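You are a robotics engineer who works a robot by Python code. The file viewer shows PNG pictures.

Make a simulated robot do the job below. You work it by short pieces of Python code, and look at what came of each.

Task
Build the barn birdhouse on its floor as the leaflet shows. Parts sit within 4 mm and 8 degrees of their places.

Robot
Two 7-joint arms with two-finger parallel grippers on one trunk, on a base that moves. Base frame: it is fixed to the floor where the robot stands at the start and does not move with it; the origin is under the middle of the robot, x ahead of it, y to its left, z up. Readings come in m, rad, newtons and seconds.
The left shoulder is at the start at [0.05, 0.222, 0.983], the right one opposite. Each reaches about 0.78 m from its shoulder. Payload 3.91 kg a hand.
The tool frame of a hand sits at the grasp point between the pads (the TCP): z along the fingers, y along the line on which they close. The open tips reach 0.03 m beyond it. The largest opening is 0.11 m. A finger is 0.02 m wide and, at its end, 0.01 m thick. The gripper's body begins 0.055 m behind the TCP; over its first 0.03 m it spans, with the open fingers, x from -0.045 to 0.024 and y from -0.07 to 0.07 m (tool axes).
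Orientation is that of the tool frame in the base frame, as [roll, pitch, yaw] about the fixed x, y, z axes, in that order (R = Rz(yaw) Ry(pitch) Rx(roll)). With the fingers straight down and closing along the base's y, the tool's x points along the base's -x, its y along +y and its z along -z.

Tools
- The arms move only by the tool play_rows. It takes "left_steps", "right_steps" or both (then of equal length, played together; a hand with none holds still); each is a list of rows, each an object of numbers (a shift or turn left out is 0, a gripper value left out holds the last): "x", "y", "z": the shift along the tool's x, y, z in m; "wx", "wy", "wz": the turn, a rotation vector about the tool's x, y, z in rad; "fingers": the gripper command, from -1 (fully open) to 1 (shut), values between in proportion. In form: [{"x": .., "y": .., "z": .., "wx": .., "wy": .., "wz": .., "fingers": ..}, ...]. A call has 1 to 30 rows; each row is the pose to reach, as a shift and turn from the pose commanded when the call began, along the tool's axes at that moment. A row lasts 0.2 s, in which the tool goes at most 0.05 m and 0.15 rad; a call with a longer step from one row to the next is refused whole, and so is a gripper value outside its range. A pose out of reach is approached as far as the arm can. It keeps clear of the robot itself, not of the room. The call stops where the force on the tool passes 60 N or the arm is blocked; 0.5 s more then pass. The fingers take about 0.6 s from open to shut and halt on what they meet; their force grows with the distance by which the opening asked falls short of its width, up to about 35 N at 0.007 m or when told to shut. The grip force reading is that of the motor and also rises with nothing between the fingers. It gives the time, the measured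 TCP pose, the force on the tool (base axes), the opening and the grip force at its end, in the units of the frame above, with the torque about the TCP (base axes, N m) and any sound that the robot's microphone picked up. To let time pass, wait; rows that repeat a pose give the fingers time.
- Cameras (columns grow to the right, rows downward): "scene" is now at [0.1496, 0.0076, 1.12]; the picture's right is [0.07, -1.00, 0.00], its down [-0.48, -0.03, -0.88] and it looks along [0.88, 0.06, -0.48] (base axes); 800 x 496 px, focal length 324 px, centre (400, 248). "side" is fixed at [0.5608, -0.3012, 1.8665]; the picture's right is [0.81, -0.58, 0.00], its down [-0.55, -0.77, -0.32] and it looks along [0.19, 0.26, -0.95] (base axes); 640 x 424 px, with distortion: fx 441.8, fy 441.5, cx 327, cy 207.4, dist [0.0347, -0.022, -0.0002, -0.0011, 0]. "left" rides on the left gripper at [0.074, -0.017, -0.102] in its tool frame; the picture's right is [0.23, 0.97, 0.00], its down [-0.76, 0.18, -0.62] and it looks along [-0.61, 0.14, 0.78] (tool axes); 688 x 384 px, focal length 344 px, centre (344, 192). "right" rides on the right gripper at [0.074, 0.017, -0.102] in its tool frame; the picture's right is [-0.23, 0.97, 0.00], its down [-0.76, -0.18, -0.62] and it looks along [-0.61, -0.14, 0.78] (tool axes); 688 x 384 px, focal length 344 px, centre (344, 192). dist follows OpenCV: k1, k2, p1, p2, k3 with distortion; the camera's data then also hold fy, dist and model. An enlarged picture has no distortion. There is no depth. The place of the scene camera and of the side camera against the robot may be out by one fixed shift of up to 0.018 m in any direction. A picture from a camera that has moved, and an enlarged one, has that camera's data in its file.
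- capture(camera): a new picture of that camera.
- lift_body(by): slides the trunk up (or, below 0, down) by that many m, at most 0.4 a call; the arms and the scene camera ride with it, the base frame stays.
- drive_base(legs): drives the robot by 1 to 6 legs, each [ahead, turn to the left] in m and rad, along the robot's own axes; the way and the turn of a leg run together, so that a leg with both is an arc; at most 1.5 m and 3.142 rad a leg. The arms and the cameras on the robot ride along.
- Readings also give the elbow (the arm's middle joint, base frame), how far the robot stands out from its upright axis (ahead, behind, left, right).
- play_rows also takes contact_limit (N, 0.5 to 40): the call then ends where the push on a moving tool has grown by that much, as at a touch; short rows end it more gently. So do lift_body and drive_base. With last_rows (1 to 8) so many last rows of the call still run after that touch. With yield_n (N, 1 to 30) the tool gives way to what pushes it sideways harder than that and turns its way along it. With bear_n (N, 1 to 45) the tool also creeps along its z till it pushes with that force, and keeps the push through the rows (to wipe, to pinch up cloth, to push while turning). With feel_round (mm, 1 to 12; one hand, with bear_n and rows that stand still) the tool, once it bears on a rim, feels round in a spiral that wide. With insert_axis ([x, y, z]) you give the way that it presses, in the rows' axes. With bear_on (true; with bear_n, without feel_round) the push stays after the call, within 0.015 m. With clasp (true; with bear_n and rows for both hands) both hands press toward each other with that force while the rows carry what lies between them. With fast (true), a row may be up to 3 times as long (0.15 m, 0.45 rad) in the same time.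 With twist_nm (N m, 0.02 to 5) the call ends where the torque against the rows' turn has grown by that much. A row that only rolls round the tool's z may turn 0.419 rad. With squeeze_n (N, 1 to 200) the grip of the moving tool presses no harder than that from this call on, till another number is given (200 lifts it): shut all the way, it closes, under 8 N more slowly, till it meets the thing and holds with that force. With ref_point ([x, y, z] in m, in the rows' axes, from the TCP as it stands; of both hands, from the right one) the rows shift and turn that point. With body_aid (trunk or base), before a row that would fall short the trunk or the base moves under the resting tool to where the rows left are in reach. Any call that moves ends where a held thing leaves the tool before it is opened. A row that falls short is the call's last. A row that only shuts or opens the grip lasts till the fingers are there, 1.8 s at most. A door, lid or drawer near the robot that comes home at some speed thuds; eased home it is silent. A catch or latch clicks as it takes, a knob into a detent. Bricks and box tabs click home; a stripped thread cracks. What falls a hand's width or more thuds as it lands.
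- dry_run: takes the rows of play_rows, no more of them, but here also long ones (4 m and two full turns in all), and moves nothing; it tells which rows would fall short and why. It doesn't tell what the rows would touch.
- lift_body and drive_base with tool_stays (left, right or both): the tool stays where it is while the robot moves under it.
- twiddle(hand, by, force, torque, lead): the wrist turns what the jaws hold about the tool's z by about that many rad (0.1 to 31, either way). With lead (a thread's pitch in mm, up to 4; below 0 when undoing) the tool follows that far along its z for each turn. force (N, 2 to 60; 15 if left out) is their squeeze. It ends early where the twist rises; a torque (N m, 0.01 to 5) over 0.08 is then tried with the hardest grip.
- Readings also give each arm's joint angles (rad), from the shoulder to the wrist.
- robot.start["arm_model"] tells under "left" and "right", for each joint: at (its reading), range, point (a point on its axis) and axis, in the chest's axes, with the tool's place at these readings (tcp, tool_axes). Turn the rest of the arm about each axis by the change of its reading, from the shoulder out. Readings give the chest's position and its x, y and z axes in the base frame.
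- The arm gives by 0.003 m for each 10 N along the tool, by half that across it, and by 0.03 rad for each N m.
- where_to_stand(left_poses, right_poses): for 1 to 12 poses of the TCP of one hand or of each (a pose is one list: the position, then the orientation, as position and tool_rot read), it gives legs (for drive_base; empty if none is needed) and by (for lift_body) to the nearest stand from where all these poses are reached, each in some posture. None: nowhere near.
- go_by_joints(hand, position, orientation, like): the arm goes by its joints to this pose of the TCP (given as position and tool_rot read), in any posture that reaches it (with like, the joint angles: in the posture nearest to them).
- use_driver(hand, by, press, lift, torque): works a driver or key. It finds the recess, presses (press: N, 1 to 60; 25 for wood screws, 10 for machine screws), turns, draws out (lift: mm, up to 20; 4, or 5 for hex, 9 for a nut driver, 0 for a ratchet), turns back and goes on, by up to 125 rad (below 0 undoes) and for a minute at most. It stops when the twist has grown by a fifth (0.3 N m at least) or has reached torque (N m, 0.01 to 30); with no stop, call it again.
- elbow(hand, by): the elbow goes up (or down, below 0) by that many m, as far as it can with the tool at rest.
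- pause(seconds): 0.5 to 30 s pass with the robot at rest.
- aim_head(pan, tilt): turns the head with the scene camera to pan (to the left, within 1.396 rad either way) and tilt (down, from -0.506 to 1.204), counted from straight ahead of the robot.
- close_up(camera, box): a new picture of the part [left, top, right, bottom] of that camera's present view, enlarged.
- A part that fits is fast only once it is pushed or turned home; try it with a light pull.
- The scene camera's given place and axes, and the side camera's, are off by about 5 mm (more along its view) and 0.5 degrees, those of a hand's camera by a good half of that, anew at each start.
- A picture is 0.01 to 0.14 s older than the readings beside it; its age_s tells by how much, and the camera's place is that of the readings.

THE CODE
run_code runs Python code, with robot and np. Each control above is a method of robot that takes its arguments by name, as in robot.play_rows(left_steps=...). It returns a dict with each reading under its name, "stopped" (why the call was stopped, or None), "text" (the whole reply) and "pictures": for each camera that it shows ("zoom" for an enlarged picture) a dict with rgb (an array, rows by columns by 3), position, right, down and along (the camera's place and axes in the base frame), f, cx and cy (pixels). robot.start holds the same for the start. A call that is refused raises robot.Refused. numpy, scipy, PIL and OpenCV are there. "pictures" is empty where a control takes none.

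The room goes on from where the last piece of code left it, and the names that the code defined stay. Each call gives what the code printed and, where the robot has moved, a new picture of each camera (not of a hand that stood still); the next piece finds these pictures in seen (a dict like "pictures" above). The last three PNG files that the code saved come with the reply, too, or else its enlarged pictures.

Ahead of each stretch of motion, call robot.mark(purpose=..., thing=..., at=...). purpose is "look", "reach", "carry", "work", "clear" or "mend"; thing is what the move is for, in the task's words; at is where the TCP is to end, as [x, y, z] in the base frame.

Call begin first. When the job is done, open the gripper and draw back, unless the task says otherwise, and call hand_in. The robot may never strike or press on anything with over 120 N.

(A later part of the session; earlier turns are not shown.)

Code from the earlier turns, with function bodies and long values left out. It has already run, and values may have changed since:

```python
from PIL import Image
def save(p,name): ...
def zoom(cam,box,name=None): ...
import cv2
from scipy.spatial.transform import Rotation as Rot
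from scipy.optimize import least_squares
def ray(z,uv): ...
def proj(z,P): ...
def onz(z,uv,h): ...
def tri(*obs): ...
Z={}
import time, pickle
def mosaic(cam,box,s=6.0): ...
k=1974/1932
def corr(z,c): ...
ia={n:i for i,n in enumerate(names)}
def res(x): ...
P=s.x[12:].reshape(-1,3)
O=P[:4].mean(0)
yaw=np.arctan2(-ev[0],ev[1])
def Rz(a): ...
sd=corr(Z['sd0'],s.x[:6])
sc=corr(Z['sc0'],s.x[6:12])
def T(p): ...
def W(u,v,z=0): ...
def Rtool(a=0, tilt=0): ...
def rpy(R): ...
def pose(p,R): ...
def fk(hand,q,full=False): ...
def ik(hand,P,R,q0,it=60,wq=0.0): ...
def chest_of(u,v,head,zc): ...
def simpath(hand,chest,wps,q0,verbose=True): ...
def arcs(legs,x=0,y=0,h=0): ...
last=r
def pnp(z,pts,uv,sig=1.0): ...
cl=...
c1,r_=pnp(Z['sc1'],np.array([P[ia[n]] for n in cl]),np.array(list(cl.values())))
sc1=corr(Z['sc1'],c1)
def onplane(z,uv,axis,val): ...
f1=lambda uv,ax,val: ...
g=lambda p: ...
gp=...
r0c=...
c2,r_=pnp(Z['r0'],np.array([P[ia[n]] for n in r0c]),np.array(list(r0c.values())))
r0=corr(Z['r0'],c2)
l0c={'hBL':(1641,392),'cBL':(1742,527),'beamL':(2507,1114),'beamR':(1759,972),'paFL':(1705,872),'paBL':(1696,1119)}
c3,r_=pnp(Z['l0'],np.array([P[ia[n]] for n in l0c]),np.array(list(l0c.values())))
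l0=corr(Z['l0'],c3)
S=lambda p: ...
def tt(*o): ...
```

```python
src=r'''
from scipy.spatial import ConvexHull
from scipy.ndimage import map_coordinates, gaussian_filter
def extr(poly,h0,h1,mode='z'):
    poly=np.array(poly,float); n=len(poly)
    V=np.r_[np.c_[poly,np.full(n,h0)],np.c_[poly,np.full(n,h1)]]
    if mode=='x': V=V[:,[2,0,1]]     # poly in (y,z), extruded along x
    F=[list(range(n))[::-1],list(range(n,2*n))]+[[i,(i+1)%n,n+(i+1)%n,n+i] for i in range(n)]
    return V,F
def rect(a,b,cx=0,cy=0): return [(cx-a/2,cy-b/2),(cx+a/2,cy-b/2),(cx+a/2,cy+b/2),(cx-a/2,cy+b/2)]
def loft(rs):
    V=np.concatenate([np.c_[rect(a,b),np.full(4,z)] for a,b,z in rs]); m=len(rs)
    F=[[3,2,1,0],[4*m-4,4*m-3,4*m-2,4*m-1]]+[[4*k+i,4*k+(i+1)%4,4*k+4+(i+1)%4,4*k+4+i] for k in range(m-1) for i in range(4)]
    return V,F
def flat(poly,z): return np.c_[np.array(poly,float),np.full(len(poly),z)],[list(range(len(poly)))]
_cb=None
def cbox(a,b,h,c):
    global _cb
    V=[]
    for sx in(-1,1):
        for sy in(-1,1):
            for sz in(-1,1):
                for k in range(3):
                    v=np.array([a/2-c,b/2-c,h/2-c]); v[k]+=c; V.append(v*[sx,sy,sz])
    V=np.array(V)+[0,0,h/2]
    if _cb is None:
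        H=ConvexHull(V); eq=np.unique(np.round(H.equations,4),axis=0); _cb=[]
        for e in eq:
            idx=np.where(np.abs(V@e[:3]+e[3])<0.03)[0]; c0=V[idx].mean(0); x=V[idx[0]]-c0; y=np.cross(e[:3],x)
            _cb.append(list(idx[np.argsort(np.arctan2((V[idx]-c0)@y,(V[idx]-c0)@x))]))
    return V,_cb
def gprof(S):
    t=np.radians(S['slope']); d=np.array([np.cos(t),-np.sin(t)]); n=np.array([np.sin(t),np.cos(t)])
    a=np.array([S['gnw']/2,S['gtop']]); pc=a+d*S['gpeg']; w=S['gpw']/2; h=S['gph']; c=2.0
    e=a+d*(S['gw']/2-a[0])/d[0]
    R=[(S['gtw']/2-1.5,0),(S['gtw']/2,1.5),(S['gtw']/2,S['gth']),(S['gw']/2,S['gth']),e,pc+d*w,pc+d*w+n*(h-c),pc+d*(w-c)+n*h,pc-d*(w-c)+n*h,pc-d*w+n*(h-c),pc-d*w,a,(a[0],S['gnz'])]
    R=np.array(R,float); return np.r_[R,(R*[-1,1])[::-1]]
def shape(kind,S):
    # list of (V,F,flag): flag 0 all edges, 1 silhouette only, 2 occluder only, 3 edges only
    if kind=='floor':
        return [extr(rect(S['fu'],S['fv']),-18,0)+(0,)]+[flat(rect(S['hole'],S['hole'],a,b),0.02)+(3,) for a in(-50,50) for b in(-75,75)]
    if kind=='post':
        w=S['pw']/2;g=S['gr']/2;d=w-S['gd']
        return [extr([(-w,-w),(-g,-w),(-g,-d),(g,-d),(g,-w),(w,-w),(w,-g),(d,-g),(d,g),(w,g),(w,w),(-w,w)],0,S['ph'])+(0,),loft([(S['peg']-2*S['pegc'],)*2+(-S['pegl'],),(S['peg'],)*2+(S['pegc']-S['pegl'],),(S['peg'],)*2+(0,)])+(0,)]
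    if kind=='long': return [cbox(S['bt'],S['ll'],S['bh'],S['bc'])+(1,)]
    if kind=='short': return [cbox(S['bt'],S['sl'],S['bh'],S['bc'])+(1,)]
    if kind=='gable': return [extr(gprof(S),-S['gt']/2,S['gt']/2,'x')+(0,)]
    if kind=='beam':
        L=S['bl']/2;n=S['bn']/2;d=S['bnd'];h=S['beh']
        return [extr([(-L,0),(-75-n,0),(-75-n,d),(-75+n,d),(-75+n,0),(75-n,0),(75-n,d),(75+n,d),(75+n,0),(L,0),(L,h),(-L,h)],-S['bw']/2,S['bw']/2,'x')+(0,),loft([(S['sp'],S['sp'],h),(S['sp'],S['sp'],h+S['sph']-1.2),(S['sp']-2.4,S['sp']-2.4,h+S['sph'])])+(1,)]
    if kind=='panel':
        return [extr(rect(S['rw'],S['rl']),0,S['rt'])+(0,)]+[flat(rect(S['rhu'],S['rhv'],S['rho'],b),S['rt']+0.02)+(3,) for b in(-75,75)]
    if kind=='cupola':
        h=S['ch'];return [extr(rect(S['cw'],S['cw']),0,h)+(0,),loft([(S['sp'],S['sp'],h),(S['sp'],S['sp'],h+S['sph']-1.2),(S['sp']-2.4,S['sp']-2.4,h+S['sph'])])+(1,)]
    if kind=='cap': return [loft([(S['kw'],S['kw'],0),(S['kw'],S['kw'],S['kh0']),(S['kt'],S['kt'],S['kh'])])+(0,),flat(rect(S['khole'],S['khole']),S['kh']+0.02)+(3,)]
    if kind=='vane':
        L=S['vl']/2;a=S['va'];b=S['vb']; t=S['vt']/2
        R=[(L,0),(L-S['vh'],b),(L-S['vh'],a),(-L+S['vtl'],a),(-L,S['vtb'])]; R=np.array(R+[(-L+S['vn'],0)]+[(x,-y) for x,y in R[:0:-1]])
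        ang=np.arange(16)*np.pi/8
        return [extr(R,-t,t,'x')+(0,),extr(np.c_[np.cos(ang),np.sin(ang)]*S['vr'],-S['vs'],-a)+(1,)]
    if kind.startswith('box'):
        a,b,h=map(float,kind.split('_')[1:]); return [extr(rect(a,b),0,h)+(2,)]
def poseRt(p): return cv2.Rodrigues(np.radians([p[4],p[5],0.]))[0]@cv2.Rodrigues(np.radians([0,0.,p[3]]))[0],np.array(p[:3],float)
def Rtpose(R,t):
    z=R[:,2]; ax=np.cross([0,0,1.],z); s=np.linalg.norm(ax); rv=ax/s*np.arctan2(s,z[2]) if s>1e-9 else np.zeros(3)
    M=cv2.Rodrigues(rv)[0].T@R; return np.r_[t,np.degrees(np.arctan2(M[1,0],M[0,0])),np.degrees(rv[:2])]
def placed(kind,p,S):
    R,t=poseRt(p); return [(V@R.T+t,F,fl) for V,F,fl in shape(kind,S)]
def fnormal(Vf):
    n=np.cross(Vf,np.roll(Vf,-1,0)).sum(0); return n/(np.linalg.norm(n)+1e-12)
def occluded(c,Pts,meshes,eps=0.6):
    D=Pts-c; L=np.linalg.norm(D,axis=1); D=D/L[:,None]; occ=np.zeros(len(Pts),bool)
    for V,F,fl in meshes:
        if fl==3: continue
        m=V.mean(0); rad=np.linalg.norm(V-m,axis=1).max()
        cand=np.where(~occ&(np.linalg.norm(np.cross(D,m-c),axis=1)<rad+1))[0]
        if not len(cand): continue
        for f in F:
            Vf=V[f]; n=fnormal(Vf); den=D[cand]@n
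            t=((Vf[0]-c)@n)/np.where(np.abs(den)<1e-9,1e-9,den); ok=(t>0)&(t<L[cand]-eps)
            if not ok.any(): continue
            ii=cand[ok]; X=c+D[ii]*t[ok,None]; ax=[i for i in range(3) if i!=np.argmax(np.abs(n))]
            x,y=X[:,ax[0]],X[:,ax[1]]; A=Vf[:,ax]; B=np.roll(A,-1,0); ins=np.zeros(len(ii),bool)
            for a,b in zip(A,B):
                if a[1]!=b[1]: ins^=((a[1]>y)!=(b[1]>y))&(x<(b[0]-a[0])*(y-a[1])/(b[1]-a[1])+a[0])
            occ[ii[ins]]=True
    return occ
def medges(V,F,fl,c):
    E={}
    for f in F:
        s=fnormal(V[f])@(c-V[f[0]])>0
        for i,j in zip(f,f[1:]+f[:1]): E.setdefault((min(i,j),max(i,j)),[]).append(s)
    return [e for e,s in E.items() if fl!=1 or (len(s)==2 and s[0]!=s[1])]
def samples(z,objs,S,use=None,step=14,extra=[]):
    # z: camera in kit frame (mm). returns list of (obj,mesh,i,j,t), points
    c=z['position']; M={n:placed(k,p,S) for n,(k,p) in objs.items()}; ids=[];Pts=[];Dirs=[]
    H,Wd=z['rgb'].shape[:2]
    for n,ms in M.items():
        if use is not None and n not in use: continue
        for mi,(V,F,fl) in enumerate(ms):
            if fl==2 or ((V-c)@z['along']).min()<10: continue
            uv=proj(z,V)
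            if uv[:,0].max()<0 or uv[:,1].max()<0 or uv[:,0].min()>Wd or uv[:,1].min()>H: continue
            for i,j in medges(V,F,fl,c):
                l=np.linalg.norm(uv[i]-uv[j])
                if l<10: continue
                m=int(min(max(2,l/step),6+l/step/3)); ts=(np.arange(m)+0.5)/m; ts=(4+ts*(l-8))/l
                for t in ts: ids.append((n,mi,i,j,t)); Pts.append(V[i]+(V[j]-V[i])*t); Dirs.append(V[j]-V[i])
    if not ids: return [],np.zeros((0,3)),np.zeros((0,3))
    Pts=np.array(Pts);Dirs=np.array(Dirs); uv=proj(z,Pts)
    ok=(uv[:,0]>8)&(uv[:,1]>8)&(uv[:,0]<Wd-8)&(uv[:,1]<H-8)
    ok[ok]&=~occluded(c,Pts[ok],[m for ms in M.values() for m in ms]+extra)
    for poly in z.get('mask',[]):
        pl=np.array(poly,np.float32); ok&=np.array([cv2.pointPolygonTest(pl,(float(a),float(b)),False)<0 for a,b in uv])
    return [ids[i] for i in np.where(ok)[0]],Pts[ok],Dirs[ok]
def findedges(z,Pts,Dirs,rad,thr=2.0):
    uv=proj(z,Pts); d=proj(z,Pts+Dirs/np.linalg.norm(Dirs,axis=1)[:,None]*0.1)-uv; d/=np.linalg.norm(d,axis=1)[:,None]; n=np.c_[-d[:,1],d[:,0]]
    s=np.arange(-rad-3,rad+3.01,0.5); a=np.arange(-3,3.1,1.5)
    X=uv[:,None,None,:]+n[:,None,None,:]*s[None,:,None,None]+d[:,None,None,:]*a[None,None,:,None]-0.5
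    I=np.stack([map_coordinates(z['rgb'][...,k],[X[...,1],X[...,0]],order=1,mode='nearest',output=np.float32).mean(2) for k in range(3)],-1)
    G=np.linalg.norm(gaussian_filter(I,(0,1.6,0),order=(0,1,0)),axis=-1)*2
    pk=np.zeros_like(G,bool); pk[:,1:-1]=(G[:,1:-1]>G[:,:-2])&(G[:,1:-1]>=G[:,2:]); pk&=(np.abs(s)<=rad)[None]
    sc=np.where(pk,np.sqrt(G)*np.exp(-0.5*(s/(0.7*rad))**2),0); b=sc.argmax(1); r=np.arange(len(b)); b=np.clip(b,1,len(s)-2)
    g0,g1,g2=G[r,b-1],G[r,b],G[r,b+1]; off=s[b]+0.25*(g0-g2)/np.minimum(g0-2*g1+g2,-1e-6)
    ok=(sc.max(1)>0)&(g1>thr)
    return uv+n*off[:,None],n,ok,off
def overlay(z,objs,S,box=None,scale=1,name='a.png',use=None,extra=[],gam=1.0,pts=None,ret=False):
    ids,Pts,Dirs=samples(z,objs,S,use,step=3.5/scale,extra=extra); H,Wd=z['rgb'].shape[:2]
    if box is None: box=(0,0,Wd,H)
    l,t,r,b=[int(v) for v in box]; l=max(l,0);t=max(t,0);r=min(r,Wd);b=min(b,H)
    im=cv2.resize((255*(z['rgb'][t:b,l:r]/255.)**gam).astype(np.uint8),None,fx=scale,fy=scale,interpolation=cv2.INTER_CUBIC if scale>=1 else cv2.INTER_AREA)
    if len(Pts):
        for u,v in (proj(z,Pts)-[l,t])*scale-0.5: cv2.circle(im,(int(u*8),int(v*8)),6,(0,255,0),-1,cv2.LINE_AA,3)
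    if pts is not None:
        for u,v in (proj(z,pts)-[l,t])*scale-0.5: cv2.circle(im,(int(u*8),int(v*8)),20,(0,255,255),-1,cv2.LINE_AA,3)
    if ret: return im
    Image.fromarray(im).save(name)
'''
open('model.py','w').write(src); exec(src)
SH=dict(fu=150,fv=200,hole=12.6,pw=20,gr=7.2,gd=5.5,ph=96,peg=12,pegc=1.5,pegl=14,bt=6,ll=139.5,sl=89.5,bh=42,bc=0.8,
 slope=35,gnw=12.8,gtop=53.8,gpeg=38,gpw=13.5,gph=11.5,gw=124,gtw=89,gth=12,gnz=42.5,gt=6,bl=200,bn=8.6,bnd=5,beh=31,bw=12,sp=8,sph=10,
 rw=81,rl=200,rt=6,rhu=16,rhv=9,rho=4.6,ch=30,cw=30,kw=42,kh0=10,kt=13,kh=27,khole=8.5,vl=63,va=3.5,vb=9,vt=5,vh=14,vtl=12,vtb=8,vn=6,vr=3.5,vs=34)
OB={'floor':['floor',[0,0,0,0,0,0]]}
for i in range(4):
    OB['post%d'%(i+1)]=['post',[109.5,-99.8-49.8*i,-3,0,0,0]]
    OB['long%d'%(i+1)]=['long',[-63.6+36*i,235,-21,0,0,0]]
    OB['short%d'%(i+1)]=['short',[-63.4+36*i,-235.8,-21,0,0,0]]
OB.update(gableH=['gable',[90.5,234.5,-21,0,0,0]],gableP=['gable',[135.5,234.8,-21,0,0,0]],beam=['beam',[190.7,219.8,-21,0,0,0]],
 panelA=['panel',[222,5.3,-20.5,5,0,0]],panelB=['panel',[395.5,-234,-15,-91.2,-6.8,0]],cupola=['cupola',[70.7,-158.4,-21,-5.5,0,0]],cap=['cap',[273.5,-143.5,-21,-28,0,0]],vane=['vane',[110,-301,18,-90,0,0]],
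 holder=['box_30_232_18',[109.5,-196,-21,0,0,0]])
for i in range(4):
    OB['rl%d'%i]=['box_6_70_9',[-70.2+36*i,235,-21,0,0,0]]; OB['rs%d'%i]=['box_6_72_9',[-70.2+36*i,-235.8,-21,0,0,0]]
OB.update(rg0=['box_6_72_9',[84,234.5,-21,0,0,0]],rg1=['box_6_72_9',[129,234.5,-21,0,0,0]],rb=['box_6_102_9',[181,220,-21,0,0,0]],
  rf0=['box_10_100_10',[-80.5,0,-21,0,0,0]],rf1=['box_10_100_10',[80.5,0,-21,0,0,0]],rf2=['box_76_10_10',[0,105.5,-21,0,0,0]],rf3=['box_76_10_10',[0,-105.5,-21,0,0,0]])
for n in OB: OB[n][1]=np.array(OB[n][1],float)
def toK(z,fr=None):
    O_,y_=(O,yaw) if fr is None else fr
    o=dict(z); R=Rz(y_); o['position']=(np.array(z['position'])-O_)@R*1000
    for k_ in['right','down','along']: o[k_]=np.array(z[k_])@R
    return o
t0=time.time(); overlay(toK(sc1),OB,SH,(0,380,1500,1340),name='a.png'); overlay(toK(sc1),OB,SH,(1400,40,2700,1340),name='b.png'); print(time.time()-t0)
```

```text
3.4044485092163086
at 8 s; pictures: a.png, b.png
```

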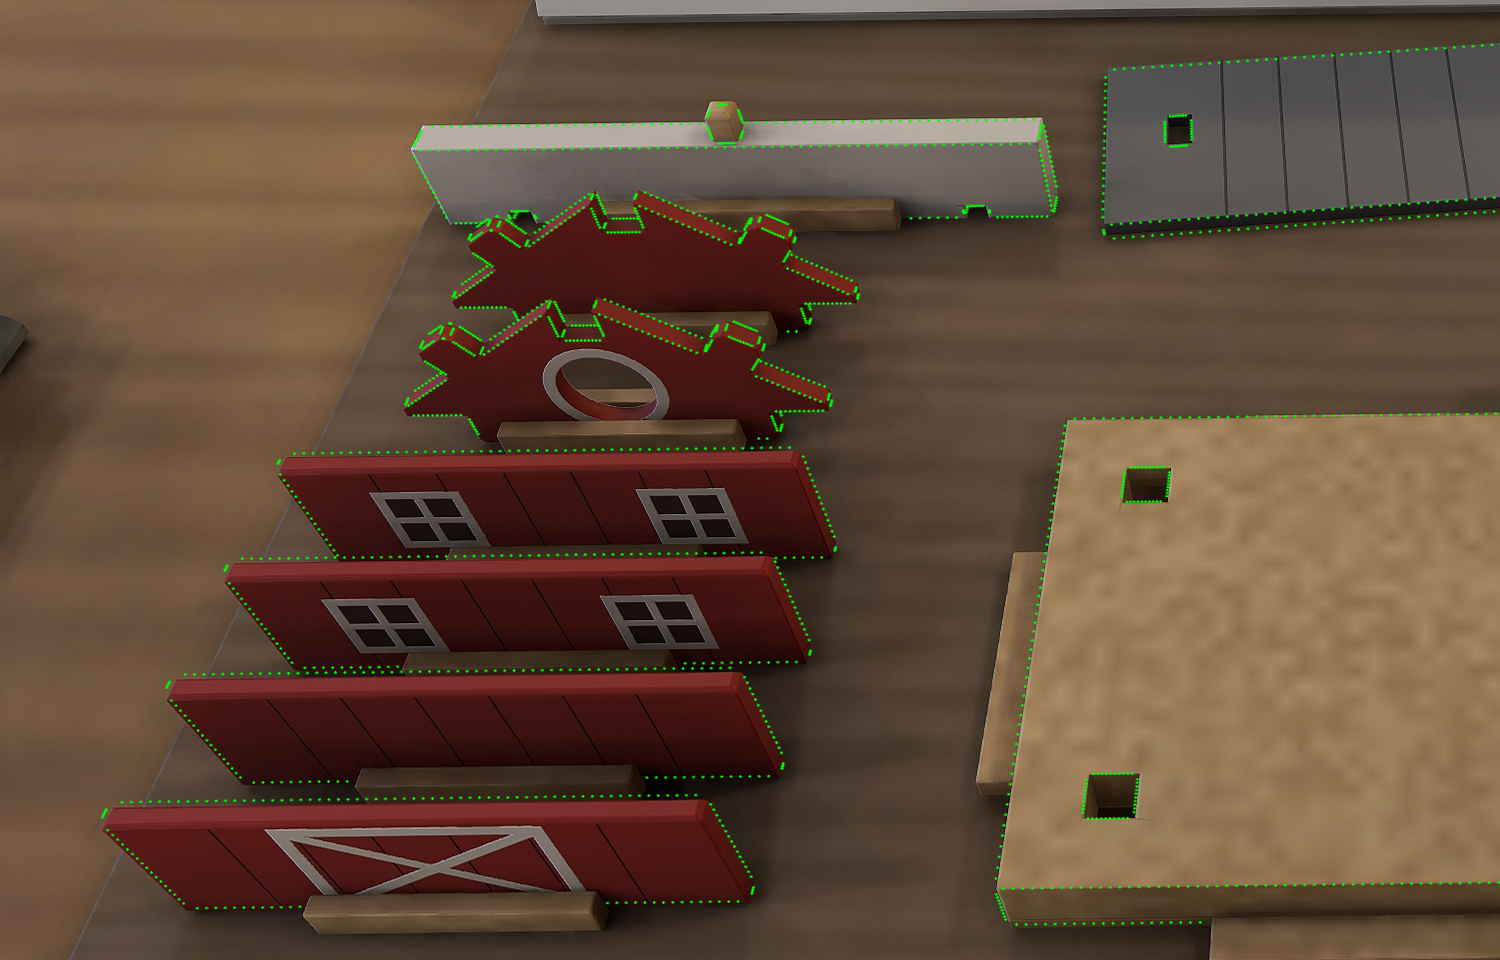

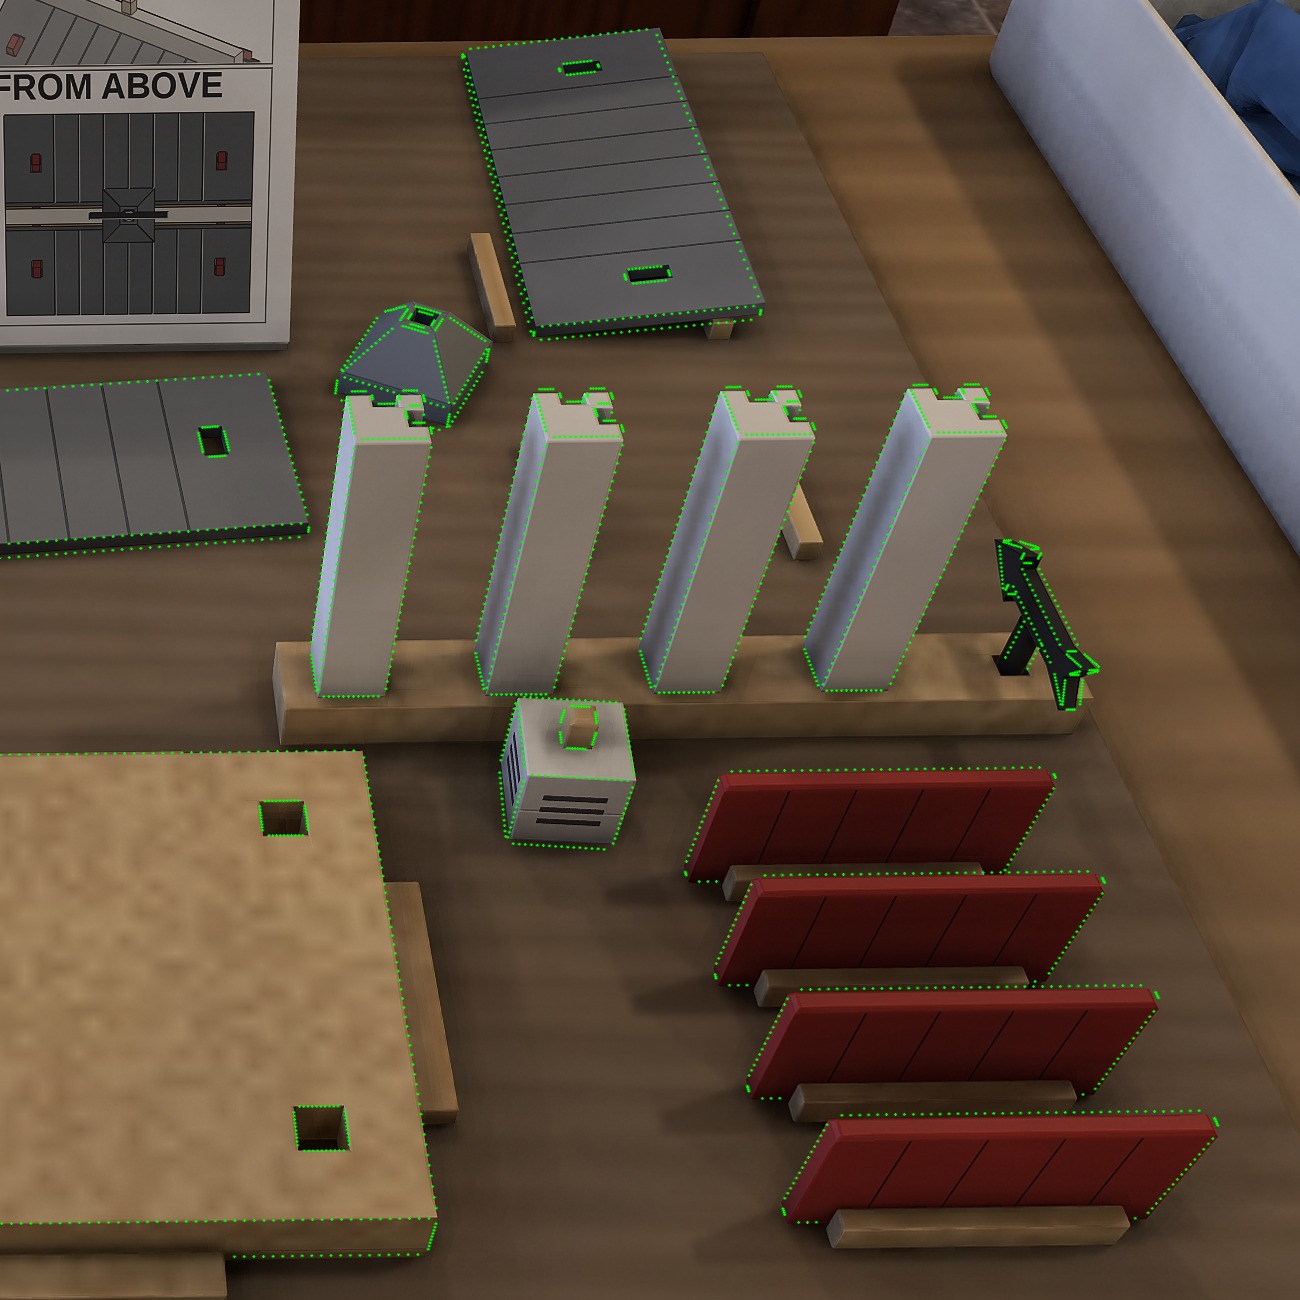

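```python
src2=r'''
def corrK(z,c):
    R=np.array([z['right'],z['down'],z['along']]).T
    U,_,V=np.linalg.svd(R);R=U@V
    R2=R@cv2.Rodrigues(np.array(c[3:6])/1000.)[0]
    o=dict(z); o['position']=np.array(z['position'])+R@c[:3]; o['right'],o['down'],o['along']=R2.T
    return o
def fit(views,objs,S,freeobj={},freeS={},freecam=None,rads=(8,5,3,2),use=None,verbose=True,camsig=(10,15),step=14,sig=1.0,thr=2.0):
    # views: dict name->camera in kit frame (updated in place). freeobj: name->6 sigmas (0 = fixed). freeS: name->sigma
    if freecam is None: freecam=list(views)
    p0={n:objs[n][1].copy() for n in freeobj}; S0=dict(S); V0=dict(views)
    par=[('c',v,i,camsig[i//3]) for v in freecam for i in range(6)]+[('o',n,i,sg[i]) for n,sg in freeobj.items() for i in range(6) if sg[i]>0]+[('s',k,0,sg) for k,sg in freeS.items()]
    x=np.zeros(len(par)); ps=np.array([p[3] for p in par],float)
    def state(x):
        cs={v:np.zeros(6) for v in freecam}; ob={n:[k,p] for n,(k,p) in objs.items()}; S_=dict(S0)
        for n in freeobj: ob[n]=[objs[n][0],p0[n].copy()]
        for (ty,n,i,_),val in zip(par,x):
            if ty=='c': cs[n][i]=val
            elif ty=='o': ob[n][1][i]+=val
            else: S_[n]+=val
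        return {v:(corrK(V0[v],cs[v]) if v in cs else V0[v]) for v in V0},ob,S_
    for rad in rads:
        vs,ob,S_=state(x); D={}; need=set()
        for v,z in vs.items():
            u_=z.get('use',use)
            ids,Pts,Dirs=samples(z,ob,S_,u_,step=step,extra=z.get('extra',[]))
            if not ids: continue
            m,n,ok,off=findedges(z,Pts,Dirs,rad,thr); ids=[a for a,b in zip(ids,ok) if b]
            D[v]=(ids,m[ok],n[ok]); need|={a[0] for a in ids}
        need=sorted(need); offs={}; c=0
        for n in need:
            for mi,ms in enumerate(placed(ob[n][0],ob[n][1],S_)): offs[n,mi]=c; c+=len(ms[0])
        IDX={v:(np.array([offs[a[0],a[1]]+a[2] for a in d[0]],int),np.array([offs[a[0],a[1]]+a[3] for a in d[0]],int),np.array([a[4] for a in d[0]])[:,None]) for v,d in D.items()}
        def R_(x):
            vs,ob,S_=state(x); VV=np.concatenate([ms[0] for n in need for ms in placed(ob[n][0],ob[n][1],S_)])
            return np.concatenate([((proj(vs[v],VV[i]*(1-t)+VV[j]*t)-D[v][1])*D[v][2]).sum(1) for v,(i,j,t) in IDX.items()])
        r=R_(x); J=np.stack([(R_(x+np.eye(len(x))[i]*0.01)-r)/0.01 for i in range(len(x))],1)
        dx=np.zeros(len(x))
        for it in range(12):
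            e=r+J@dx; w=1/(1+(e/max(0.7,rad*0.35))**2)/sig**2*0.25
            Hm=(J.T*w)@J+np.diag(1/ps**2); dx=np.linalg.solve(Hm,-(J.T*w)@r-x/ps**2)
        x=x+dx
    r=R_(x); vs,ob,S_=state(x); sd=np.sqrt(np.diag(np.linalg.inv(Hm)))
    views.update(vs); S.update(S_)
    for n in freeobj: objs[n][1]=ob[n][1]
    if verbose:
        c=0
        for v in IDX: k=len(IDX[v][0]); print(v,k,'med|r| %.2f'%(np.median(np.abs(r[c:c+k])) if k else 0),end='; '); c+=k
        print()
        for n in freeobj: print(n.ljust(8),np.round(objs[n][1],2),'+-',np.round([s for p,s in zip(par,sd) if p[0]=='o' and p[1]==n],2))
        if freeS: print({p[1]:(round(float(S[p[1]]),2),round(float(s),2)) for p,s in zip(par,sd) if p[0]=='s'})
'''
open('model2.py','w').write(src2); exec(src2)
Z['sc0']['mask']=[[(0,0),(330,0),(440,270),(470,640),(462,900),(340,905),(230,310),(0,310)]]
VK={'sd0':toK(sd),'sc0':toK(sc),'sc1':toK(sc1),'r0':toK(r0),'l0':toK(l0)}
VK['sc0']['mask']=Z['sc0']['mask']
VK['r0']['mask']=[[(1440,540),(1620,500),(2669,1000),(2669,1499),(560,1499),(1700,1320),(1440,820)]]
VK['l0']['mask']=[[(1140,460),(1310,460),(1300,800),(1000,1259),(0,1259),(0,1150),(850,600)]]
fo={n:[2,2,0.5,1,0.3,0.3] for n in OB if n[:4] in('post','long','shor','gabl','beam')}
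fo.update(panelA=[2,2,1,2,0,0],panelB=[2,2,2,2,2,2],cupola=[2,2,0.5,3,0,0],cap=[2,2,0.5,4,0,0],vane=[2,2,2,3,2,2])
fs={k:1.5 for k in SH if k not in('peg','pegc','pegl','vs','bc','fu','fv')}
t0=time.time(); fit(VK,OB,SH,fo,fs,rads=(8,6,4,3,2)); print(time.time()-t0)
```

```text
sd0 1060 med|r| 0.20; sc0 843 med|r| 0.21; sc1 1404 med|r| 0.19; r0 1193 med|r| 0.20; l0 1051 med|r| 0.23; 
post1    [110.   -99.99  -3.39   0.19  -0.03   0.03] +- [0.15 0.13 0.19 0.26 0.09 0.11]
long1    [-64.54 235.39 -20.91   0.27   0.1    0.02] +- [0.2  0.21 0.24 0.11 0.18 0.21]
short1   [ -64.9  -235.2   -20.67   -0.21   -0.07   -0.01] +- [0.23 0.22 0.3  0.16 0.25 0.24]
post2    [ 110.03 -150.01   -3.38    0.15   -0.04    0.01] +- [0.17 0.13 0.2  0.29 0.09 0.11]
long2    [-28.8  235.29 -20.82   0.08   0.08   0.03] +- [0.18 0.19 0.25 0.09 0.19 0.19]
short2   [ -28.93 -235.22  -20.59   -0.16   -0.08   -0.02] +- [0.24 0.22 0.3  0.18 0.25 0.25]
post3    [ 110.   -200.01   -3.4     0.69   -0.01    0.03] +- [0.18 0.15 0.21 0.3  0.1  0.12]
long3    [  7.28 235.29 -20.87   0.09   0.11  -0.14] +- [0.18 0.18 0.26 0.09 0.19 0.18]
short3   [   7.12 -235.24  -20.61   -0.1    -0.04   -0.08] +- [0.26 0.22 0.3  0.2  0.24 0.26]
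post4    [ 109.93 -249.96   -3.32    0.36    0.      0.04] +- [0.22 0.18 0.23 0.4  0.11 0.13]
long4    [ 43.36 235.35 -20.95   0.06   0.06  -0.23] +- [0.19 0.18 0.28 0.1  0.19 0.19]
short4   [  43.21 -235.23  -20.69   -0.12   -0.1    -0.15] +- [0.23 0.21 0.28 0.18 0.24 0.24]
gableH   [ 90.17 234.99 -20.8    0.03  -0.07   0.15] +- [0.2  0.14 0.27 0.09 0.12 0.17]
gableP   [135.22 234.98 -20.88   0.06  -0.04   0.07] +- [0.21 0.15 0.28 0.1  0.12 0.19]
beam     [190.33 220.01 -20.3    0.02  -0.01  -0.02] +- [0.23 0.16 0.28 0.09 0.11 0.23]
panelA   [223.9    5.3  -20.45   4.74   0.     0.  ] +- [0.21 0.13 0.25 0.07]
panelB   [ 397.43 -236.04  -15.31  -91.42   -7.38    0.26] +- [0.46 0.26 0.41 0.08 0.26 0.1 ]
cupola   [  71.61 -159.29  -20.13   -4.65    0.      0.  ] +- [0.13 0.11 0.24 0.26]
cap      [ 275.54 -144.78  -20.73  -28.92    0.      0.  ] +- [0.33 0.18 0.35 0.34]
vane     [ 109.81 -300.06   18.    -89.93    0.57    0.05] +- [0.33 0.19 0.28 0.31 0.73 0.47]
{'hole': (12.5, 0.09), 'pw': (20.07, 0.04), 'gr': (6.89, 0.11), 'gd': (4.96, 0.09), 'ph': (94.75, 0.16), 'bt': (5.54, 0.11), 'll': (140.22, 0.2), 'sl': (90.36, 0.2), 'bh': (42.55, 0.18), 'slope': (35.01, 0.14), 'gnw': (12.56, 0.15), 'gtop': (54.38, 0.28), 'gpeg': (38.23, 0.12), 'gpw': (13.95, 0.12), 'gph': (10.92, 0.09), 'gw': (123.67, 0.22), 'gtw': (88.78, 0.24), 'gth': (12.22, 0.28), 'gnz': (43.06, 0.3), 'gt': (5.78, 0.06), 'bl': (200.18, 0.24), 'bn': (7.15, 0.31), 'bnd': (4.86, 0.3), 'beh': (31.55, 0.22), 'bw': (12.14, 0.13), 'sp': (7.95, 0.15), 'sph': (10.85, 0.25), 'rw': (81.9, 0.13), 'rl': (199.9, 0.17), 'rt': (4.98, 0.14), 'rhu': (15.3, 0.26), 'rhv': (8.32, 0.22), 'rho': (4.51, 0.14), 'ch': (27.82, 0.2), 'cw': (30.11, 0.08), 'kw': (41.49, 0.18), 'kh0': (9.79, 0.33), 'kt': (8.92, 0.4), 'kh': (26.28, 0.36), 'khole':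 (8.49, 0.35), 'vl': (63.38, 0.59), 'va': (4.03, 0.18), 'vb': (8.98, 0.26), 'vt': (4.87, 0.15), 'vh': (17.35, 0.47), 'vtl': (12.29, 0.98), 'vtb': (8.14, 0.25), 'vn': (5.06, 0.47), 'vr': (3.92, 0.18)}
16.2463858127594
at 8 s; pictures: none, as the robot has not moved
```

```python
def camR(z):
    R=np.array([z['right'],z['down'],z['along']]).T; U,_,V=np.linalg.svd(R); return U@V
for v in VK:
    Rb=camR(Z[v])@camR(VK[v]).T; Ob=Z[v]['position']*1000-Rb@VK[v]['position']
    print(v,np.round(Ob,1),np.round(Rot.from_matrix(Rb).as_euler('xyz',degrees=True),2))
for v in ['r0','l0']:
    p_,R_=Z[v]['tcp']; print(v,'nominal in tool',(Z[v]['position']-p_)@R_*1000,'\n',R_.T@camR(Z[v]))
Z['r0f']=mosaic('right',[60,70,688,340],3.0); Z['l0f']=mosaic('left',[0,60,640,330],3.0)
for k_,n_ in(('r0f','a.png'),('l0f','b.png')):
    Image.fromarray((255*(Z[k_]['rgb']/255.)**0.6).astype(np.uint8)).save(n_); print(Z[k_]['rgb'].shape)
```

```text
sd0 [753.5  -3.4 780.1] [ 0.08  0.09 12.48]
sc0 [772.5  -1.  771.3] [-0.4   0.16 12.36]
sc1 [767.5   0.1 766.8] [-0.35  0.08 12.54]
r0 [757.7  -5.  766.9] [-0.03 -0.01 12.4 ]
l0 [755.3  -5.9 770.1] [-0.01 -0.15 12.12]
r0 nominal in tool [  72.9185   16.6774 -103.3099] 
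 [[-0.2266 -0.7626 -0.6059]
 [ 0.974  -0.1766 -0.142 ]
 [ 0.0013 -0.6223  0.7828]]
l0 nominal in tool [  72.3784  -18.009  -103.7107] 
 [[ 0.2275 -0.761  -0.6076]
 [ 0.9738  0.1783  0.1413]
 [ 0.0008 -0.6238  0.7816]]
(809, 1883, 3)
(809, 1919, 3)
at 8 s; pictures: a.png, b.png
```

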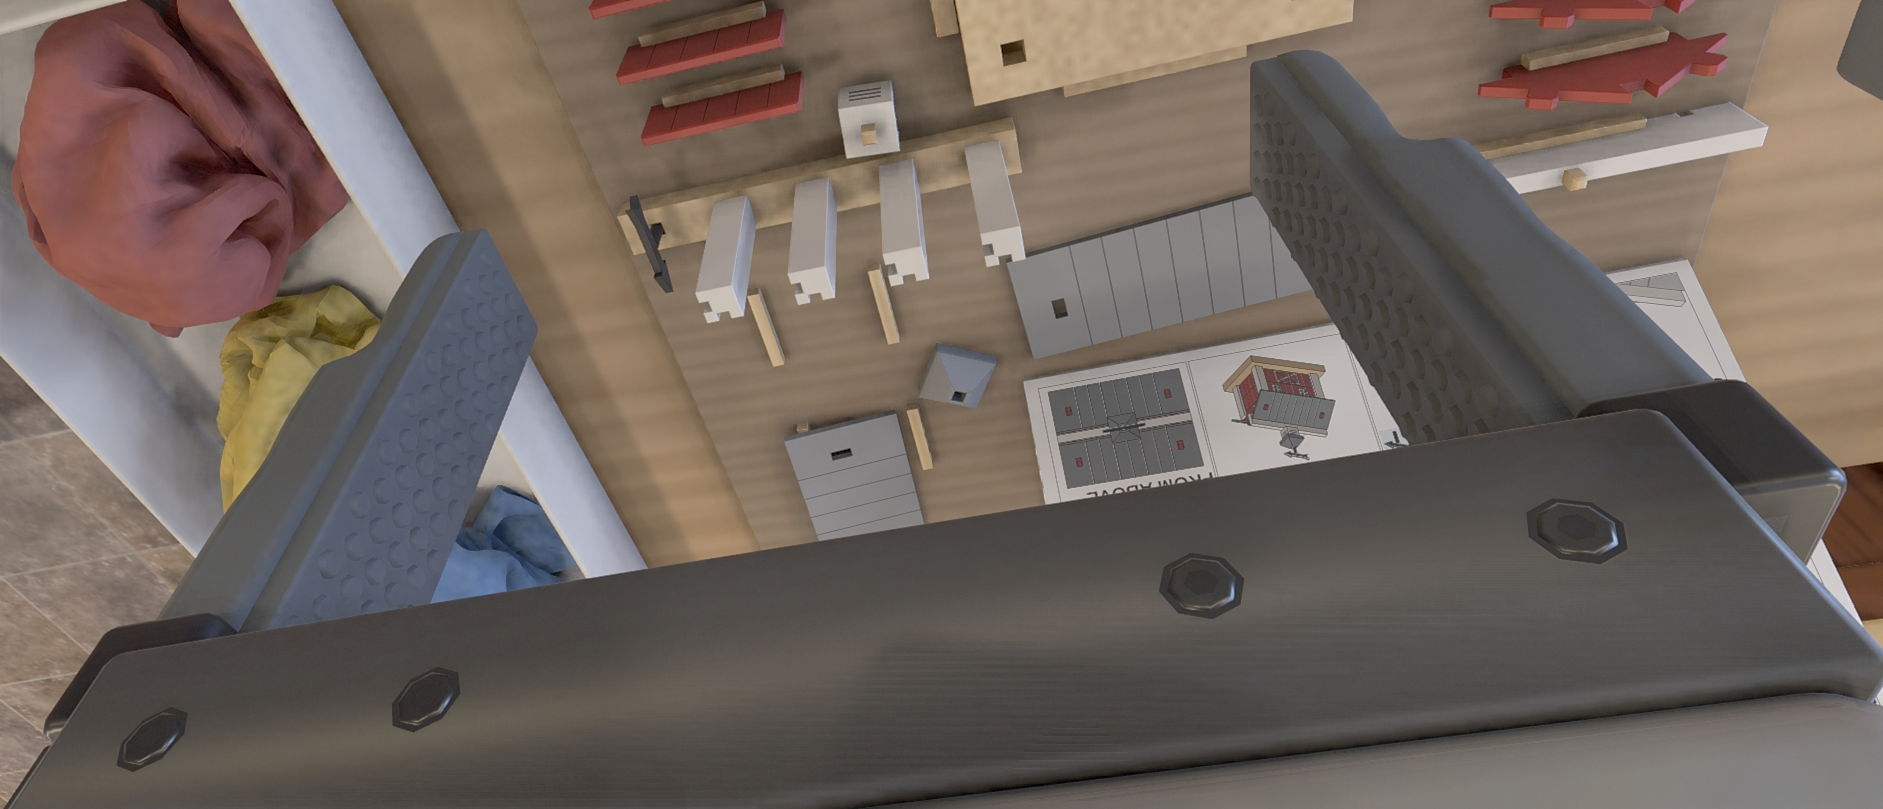

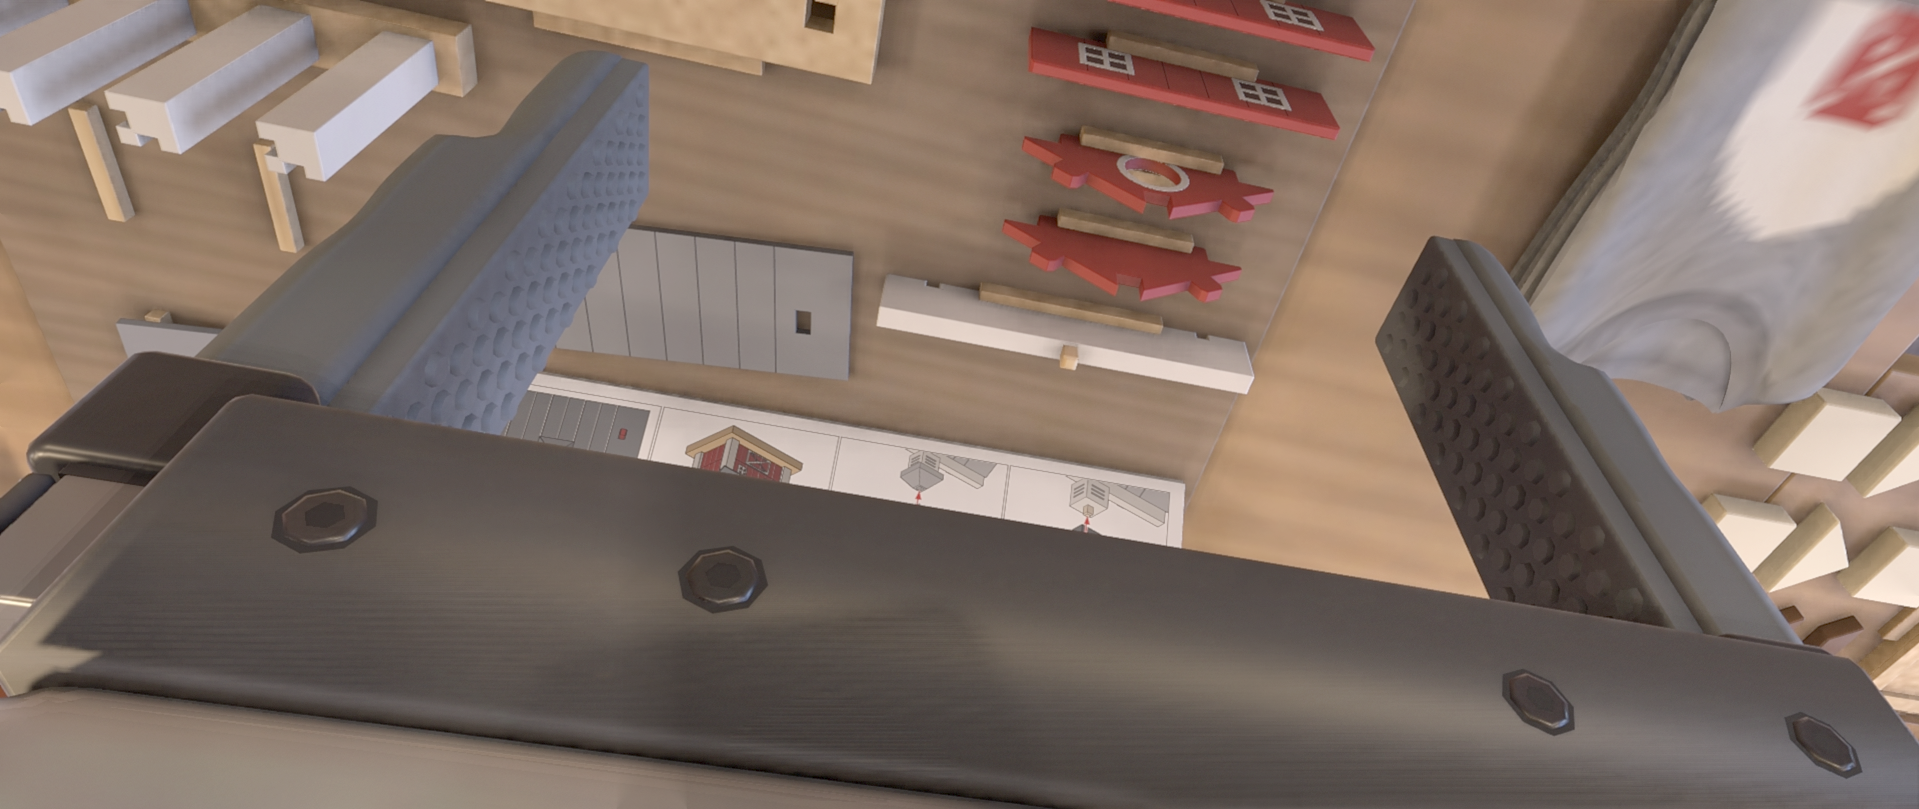

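```python
for h in ['left','right']:
    for nm,rr,pic in [('start',robot.start,robot.start['pictures'][h]),('last',last,seen[h])]:
        p_=np.array(rr[h+'_position']);R_=Rot.from_euler('xyz',rr[h+'_tool_rot']).as_matrix()
        print(h,nm,p_,(np.array(pic['position'])-p_)@R_*1000,np.array(pic['along'])@R_, np.array(pic['right'])@R_)
r=robot.capture(camera='right'); print(r.keys(), r['text'])
def intool(z,tcp):
    o=dict(z); p_,R_=tcp; o['position']=(np.array(z['position'])-p_)@R_*1000
    for k_ in['right','down','along']: o[k_]=np.array(z[k_])@R_
    return o
def hit(z,uv,ax,val):
    o,d=ray(z,uv); return o+d*(val-o[ax])/d[ax]
zt=intool(Z['r0f'],Z['r0']['tcp'])
print('right',[np.round(hit(zt,uv,1,y),1) for uv,y in [((484,231),-55),((538,328),-55),((432,602),-55),((240,630),-55),((1251,63),55),((1252,195),55),((1408,443),55)]])
zt=intool(Z['l0f'],Z['l0']['tcp'])
print('left',[np.round(hit(zt,uv,1,y),1) for uv,y in [((1432,238),55),((1377,340),55),((1490,597),55),((648,66),-55),((648,195),-55),((501,434),-55)]])
```

```text
left start [0.3751 0.1515 1.0122] [  73.2289  -18.2463 -102.2711] [-0.6078  0.144   0.781 ] [ 0.2281  0.9736 -0.0021]
left last [0.6827 0.1298 1.1129] [  72.3784  -18.009  -103.7107] [-0.6076  0.1413  0.7816] [0.2275 0.9738 0.0008]
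right start [ 0.3194 -0.1224  1.1002] [  73.5728   17.0569 -101.7101] [-0.606  -0.1432  0.7824] [-0.229   0.9734  0.0008]
right last [ 0.6834 -0.1494  1.1992] [  72.9185   16.6774 -103.3099] [-0.6059 -0.142   0.7828] [-0.2266  0.974   0.0013]
dict_keys(['stopped', 'text', 'taken', 'pictures']) taken
right [array([  7.6, -55. ,  29.4]), array([-11.5, -55. ,  30.3]), array([-12.3, -55. , -24.1]), array([ 10.5, -55. , -45. ]), array([10.2, 55. , 25.8]), array([-9.1, 55. , 24.8]), array([ -8.4,  55. , -27. ])]
left [array([12.6, 55. , 26.6]), array([-5.8, 55. , 26.5]), array([ -6.2,  55. , -24.5]), array([ 12.7, -55. ,  26.7]), array([ -6.2, -55. ,  26.7]), array([ -6.4, -55. , -24.4])]
at 8 s; pictures: none, as the robot has not moved
```

```python
src3=r'''
def orth(R):
    U,_,V=np.linalg.svd(R); return U@V
def tcpof(r,h): return np.array(r[h+'_position'],float),Rot.from_euler('xyz',r[h+'_tool_rot']).as_matrix()
MOUNT={'right':(np.array([73.6,17.0,-102.2]),orth(np.array([[-0.2278,-0.7622,-0.6060],[0.9737,-0.1773,-0.1426],[0.001,-0.6225,0.7826]]))),
       'left':(np.array([73.6,-17.0,-102.2]),orth(np.array([[0.2278,-0.7622,-0.6060],[0.9737,0.1773,0.1426],[-0.001,-0.6225,0.7826]])))}
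def handcam(h,X):
    t,R=MOUNT[h]; return t+X[:3],R@cv2.Rodrigues(np.array(X[3:6])/1000.)[0]
def Kpose(p,R): return (p-O)@Rz(yaw)*1000,Rz(yaw).T@R
def camfromtcp(z,h,pK,RK,X=None):
    t,R=handcam(h,HE[h] if X is None else X); o=dict(z); o['position']=pK+RK@t; o['right'],o['down'],o['along']=(RK@R).T; return o
def viewtcp(z):
    # best guess of the TCP for a hand picture: mean of the reading and of the picture's own camera place
    h=z['cam']; t,R=MOUNT[h]; R1=camR(z)@R.T; p1=np.array(z['position'])-R1@t/1000
    return (p1+z['tcp'][0])/2,orth(R1+z['tcp'][1])
def tcpfromcam(zk,h):
    t,R=handcam(h,HE[h]); RK=camR(zk)@R.T; return zk['position']-RK@t,RK
def solve_he(verbose=True):
    global O,yaw
    O0,y0=O.copy(),yaw
    def f(x):
        Ob=O0+x[:3]/1000; Rb=Rz(y0+x[3]/1000); X={'right':x[4:10],'left':x[10:16]}; r=[]
        for v in HV:
            h=Z[v]['cam']; p,R=viewtcp(Z[v]); t,Rm=handcam(h,X[h]); RK=camR(VK[v])@Rm.T; pK=VK[v]['position']-RK@t
            s=1+np.linalg.norm(pK[2])/300
            r+= [((p-Ob)@Rb*1000-pK)/(0.4*s),cv2.Rodrigues(Rb.T@R@RK.T)[0].ravel()*1000/1.5]
        for h,z,pts in FING:
            zc=camfromtcp(z,h,np.zeros(3),np.eye(3),X[h])
            for uv,sx,y in pts: r.append((proj(zc,[sx*x[16],y,x[17]])[0]-uv)/z['f']*150/0.35)
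        r+=[x[4:7]/3,x[7:10]/5,x[10:13]/3,x[13:16]/5,[(x[16]-9.5)/1,(x[17]-29)/1.0]]
        return np.concatenate(r)
    s=least_squares(f,np.r_[0,0,0,0,HE['right'],HE['left'],9.5,29],loss='soft_l1'); x=s.x
    sd_=np.sqrt(np.diag(np.linalg.inv(s.jac.T@s.jac)))
    O=O0+x[:3]/1000; yaw=y0+x[3]/1000; HE['right']=x[4:10]; HE['left']=x[10:16]
    if verbose:
        print('O',O,'yaw',np.degrees(yaw),'+-',sd_[:4]); print('HE',HE,'finger',x[16:],sd_[4:])
        for v in HV[-8:]:
            pK,RK=tcpfromcam(VK[v],Z[v]['cam']); p,R=Kpose(*viewtcp(Z[v])); print(v,'seen-read',np.round(pK-p,2),np.round(np.degrees(cv2.Rodrigues(RK@R.T)[0].ravel()),2))
def RK(a=0,tilt=0):
    return Rz(np.radians(a))@np.diag([-1.,1,-1])@Rot.from_euler('y',-np.radians(tilt)).as_matrix()
def fcmd(gap): return float(np.clip(1-2*gap/110.,-1,1))
def cmdK(h): return Kpose(*CMD[h])
def plan(h,wps,v=38.,w=0.125,rnd=0.9,n=None):
    p,R=cmdK(h); Ps=[p];Rs=[R];s=[0]
    for P_,R_ in wps:
        P_=np.array(P_,float); R_=Rs[-1] if R_ is None else R_
        d=max(np.linalg.norm(P_-Ps[-1])/v,np.linalg.norm(cv2.Rodrigues(orth(R_@Rs[-1].T))[0])/w,1e-3); Ps.append(P_);Rs.append(R_);s.append(s[-1]+d)
    from scipy.spatial.transform import Slerp
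    from scipy.ndimage import uniform_filter1d
    ds=0.02; pad=max(rnd,0.05); ss=np.arange(-pad,s[-1]+pad+ds,ds); sc=np.clip(ss,0,s[-1])
    X=np.stack([np.interp(sc,s,np.array(Ps)[:,i]) for i in range(3)],1); Q=Slerp(s,Rot.from_matrix(Rs))(sc).as_quat()
    for i in range(1,len(Q)):
        if Q[i]@Q[i-1]<0: Q[i]*=-1
    k=max(1,int(pad/ds))|1
    for _ in range(2): X=uniform_filter1d(X,k,axis=0,mode='nearest'); Q=uniform_filter1d(Q,k,axis=0,mode='nearest')
    if n is None: n=min(30,max(1,int(np.ceil(s[-1]+1.2*pad))))
    idx=np.interp(np.arange(1,n+1)/n,[0,1],[0.3*pad/ds,len(ss)-1-0.3*pad/ds]).astype(int)
    out=[(X[i],Rot.from_quat(Q[i]).as_matrix()) for i in idx]; out[-1]=(Ps[-1],Rs[-1]); return out
def torows(h,path,gap=None):
    p,R=cmdK(h); rows=[]
    for i,(P_,R_) in enumerate(path):
        d=(P_-p)@R/1000; w=Rot.from_matrix(R.T@R_).as_rotvec()
        row=dict(zip(['x','y','z','wx','wy','wz'],[round(float(a),6) for a in np.r_[d,w]]))
        g=gap[i] if isinstance(gap,(list,np.ndarray)) else gap
        if g is not None: row['fingers']=fcmd(g)
        rows.append(row)
    return rows
def report(r,hs):
    for h in hs:
        p,R=Kpose(*tcpof(r,h)); pc,Rc=cmdK(h)
        print(h,'t',r['t'],'K',np.round(p,1),'off cmd',np.round(p-pc,1),np.round(np.degrees(cv2.Rodrigues(orth(R@Rc.T))[0].ravel()),2),'F',np.round(np.array(r[h+'_force'])@Rz(yaw),1),'T',np.round(np.array(r[h+'_ft_torque'])@Rz(yaw),2),'gap',r[h+'_finger_gap'],r[h+'_finger_force'],'q',np.round(r[h+'_joint angles'],2))
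    ex=[l for l in r['text'].split('\n') if not l.startswith(('t:','left_','right_','trunk','robot x','stands','chest','head pan'))]
    if r['stopped'] or ex: print('  stopped:',r['stopped'],ex)
def play(paths,gaps={},**kw):
    global last
    args={h+'_steps':torows(h,pa,gaps.get(h)) for h,pa in paths.items()}
    r=robot.play_rows(**args,**kw); last=r
    for h,pa in paths.items():
        P_,R_=pa[-1]; CMD[h]=(W(*P_),Rz(yaw)@R_)
    report(r,paths)
    if r['stopped'] or any(k in kw for k in('bear_n','yield_n')):
        for h in paths: CMD[h]=tcpof(r,h)
    LOG.append((r['t'],{h:(CMD[h],tcpof(r,h)) for h in paths}))
    return r
def go(h,wps,gap=None,v=38.,w=0.125,rnd=0.9,n=None,**kw): return play({h:plan(h,wps,v,w,rnd,n)},{h:gap},**kw)
def dry(paths):
    print(robot.dry_run(**{h+'_steps':torows(h,pa) for h,pa in paths.items()})['text'])
def mark(purpose,thing,at): robot.mark(purpose=purpose,thing=thing,at=[round(float(x),4) for x in W(*at)])
'''
open('model3.py','w').write(src3); exec(src3)
HE={'right':np.zeros(6),'left':np.zeros(6)}; HV=['r0','l0']; LOG=[]
FING=[('right',Z['r0f'],[((484,229),1,-54.85),((538,328),-1,-54.85),((1251,61),1,54.85),((1252,195),-1,54.85)]),
      ('left',Z['l0f'],[((1433,236),1,55),((1377,340),-1,55),((648,64),1,-55),((648,195),-1,-55)])]
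solve_he()
CMD={h:(np.mean([tcpof(last,h)[0],viewtcp(Z[h[0]+'0'])[0]],0),tcpof(last,h)[1]) for h in('left','right')}
print(cmdK('right'),cmdK('left'))
pr=plan('right',[((110,-100,150),RK(-90))]); pl=plan('left',[((-65,350,270),RK(90))],n=len(pr)); print(len(pr))
dry({'right':pr,'left':pl})
```

```text
O [ 0.7586 -0.006   0.7676] yaw 12.16109632561551 +- [0.7656 0.6874 1.3919 2.2926]
HE {'right': array([-0.1389, -0.9569, -0.2002,  0.34  , -1.8954,  2.5614]), 'left': array([-5.1366, -1.2351,  0.7121,  1.407 ,  0.1027, -0.5962])} finger [ 9.5495 28.9471] [0.3602 0.3513 1.0011 1.4334 1.9383 2.0316 0.3235 0.3318 0.9931 1.5024 1.8924 1.897  0.1619 0.9114]
r0 seen-read [0.47 0.13 1.02] [ 0.01 -0.   -0.02]
l0 seen-read [-0.36 -0.1  -0.71] [-0.    0.01  0.01]
(array([-103.5247, -124.4207,  431.8733]), array([[-1.    ,  0.0067, -0.    ],
       [ 0.0067,  1.    , -0.0006],
       [-0.    , -0.0006, -1.    ]])) (array([-45.2016, 148.4299, 345.7101]), array([[-1.    ,  0.0047,  0.    ],
       [ 0.0047,  1.    ,  0.0006],
       [ 0.    ,  0.0006, -1.    ]]))
14
every row is in reach
at 8 s; pictures: scene, side
```

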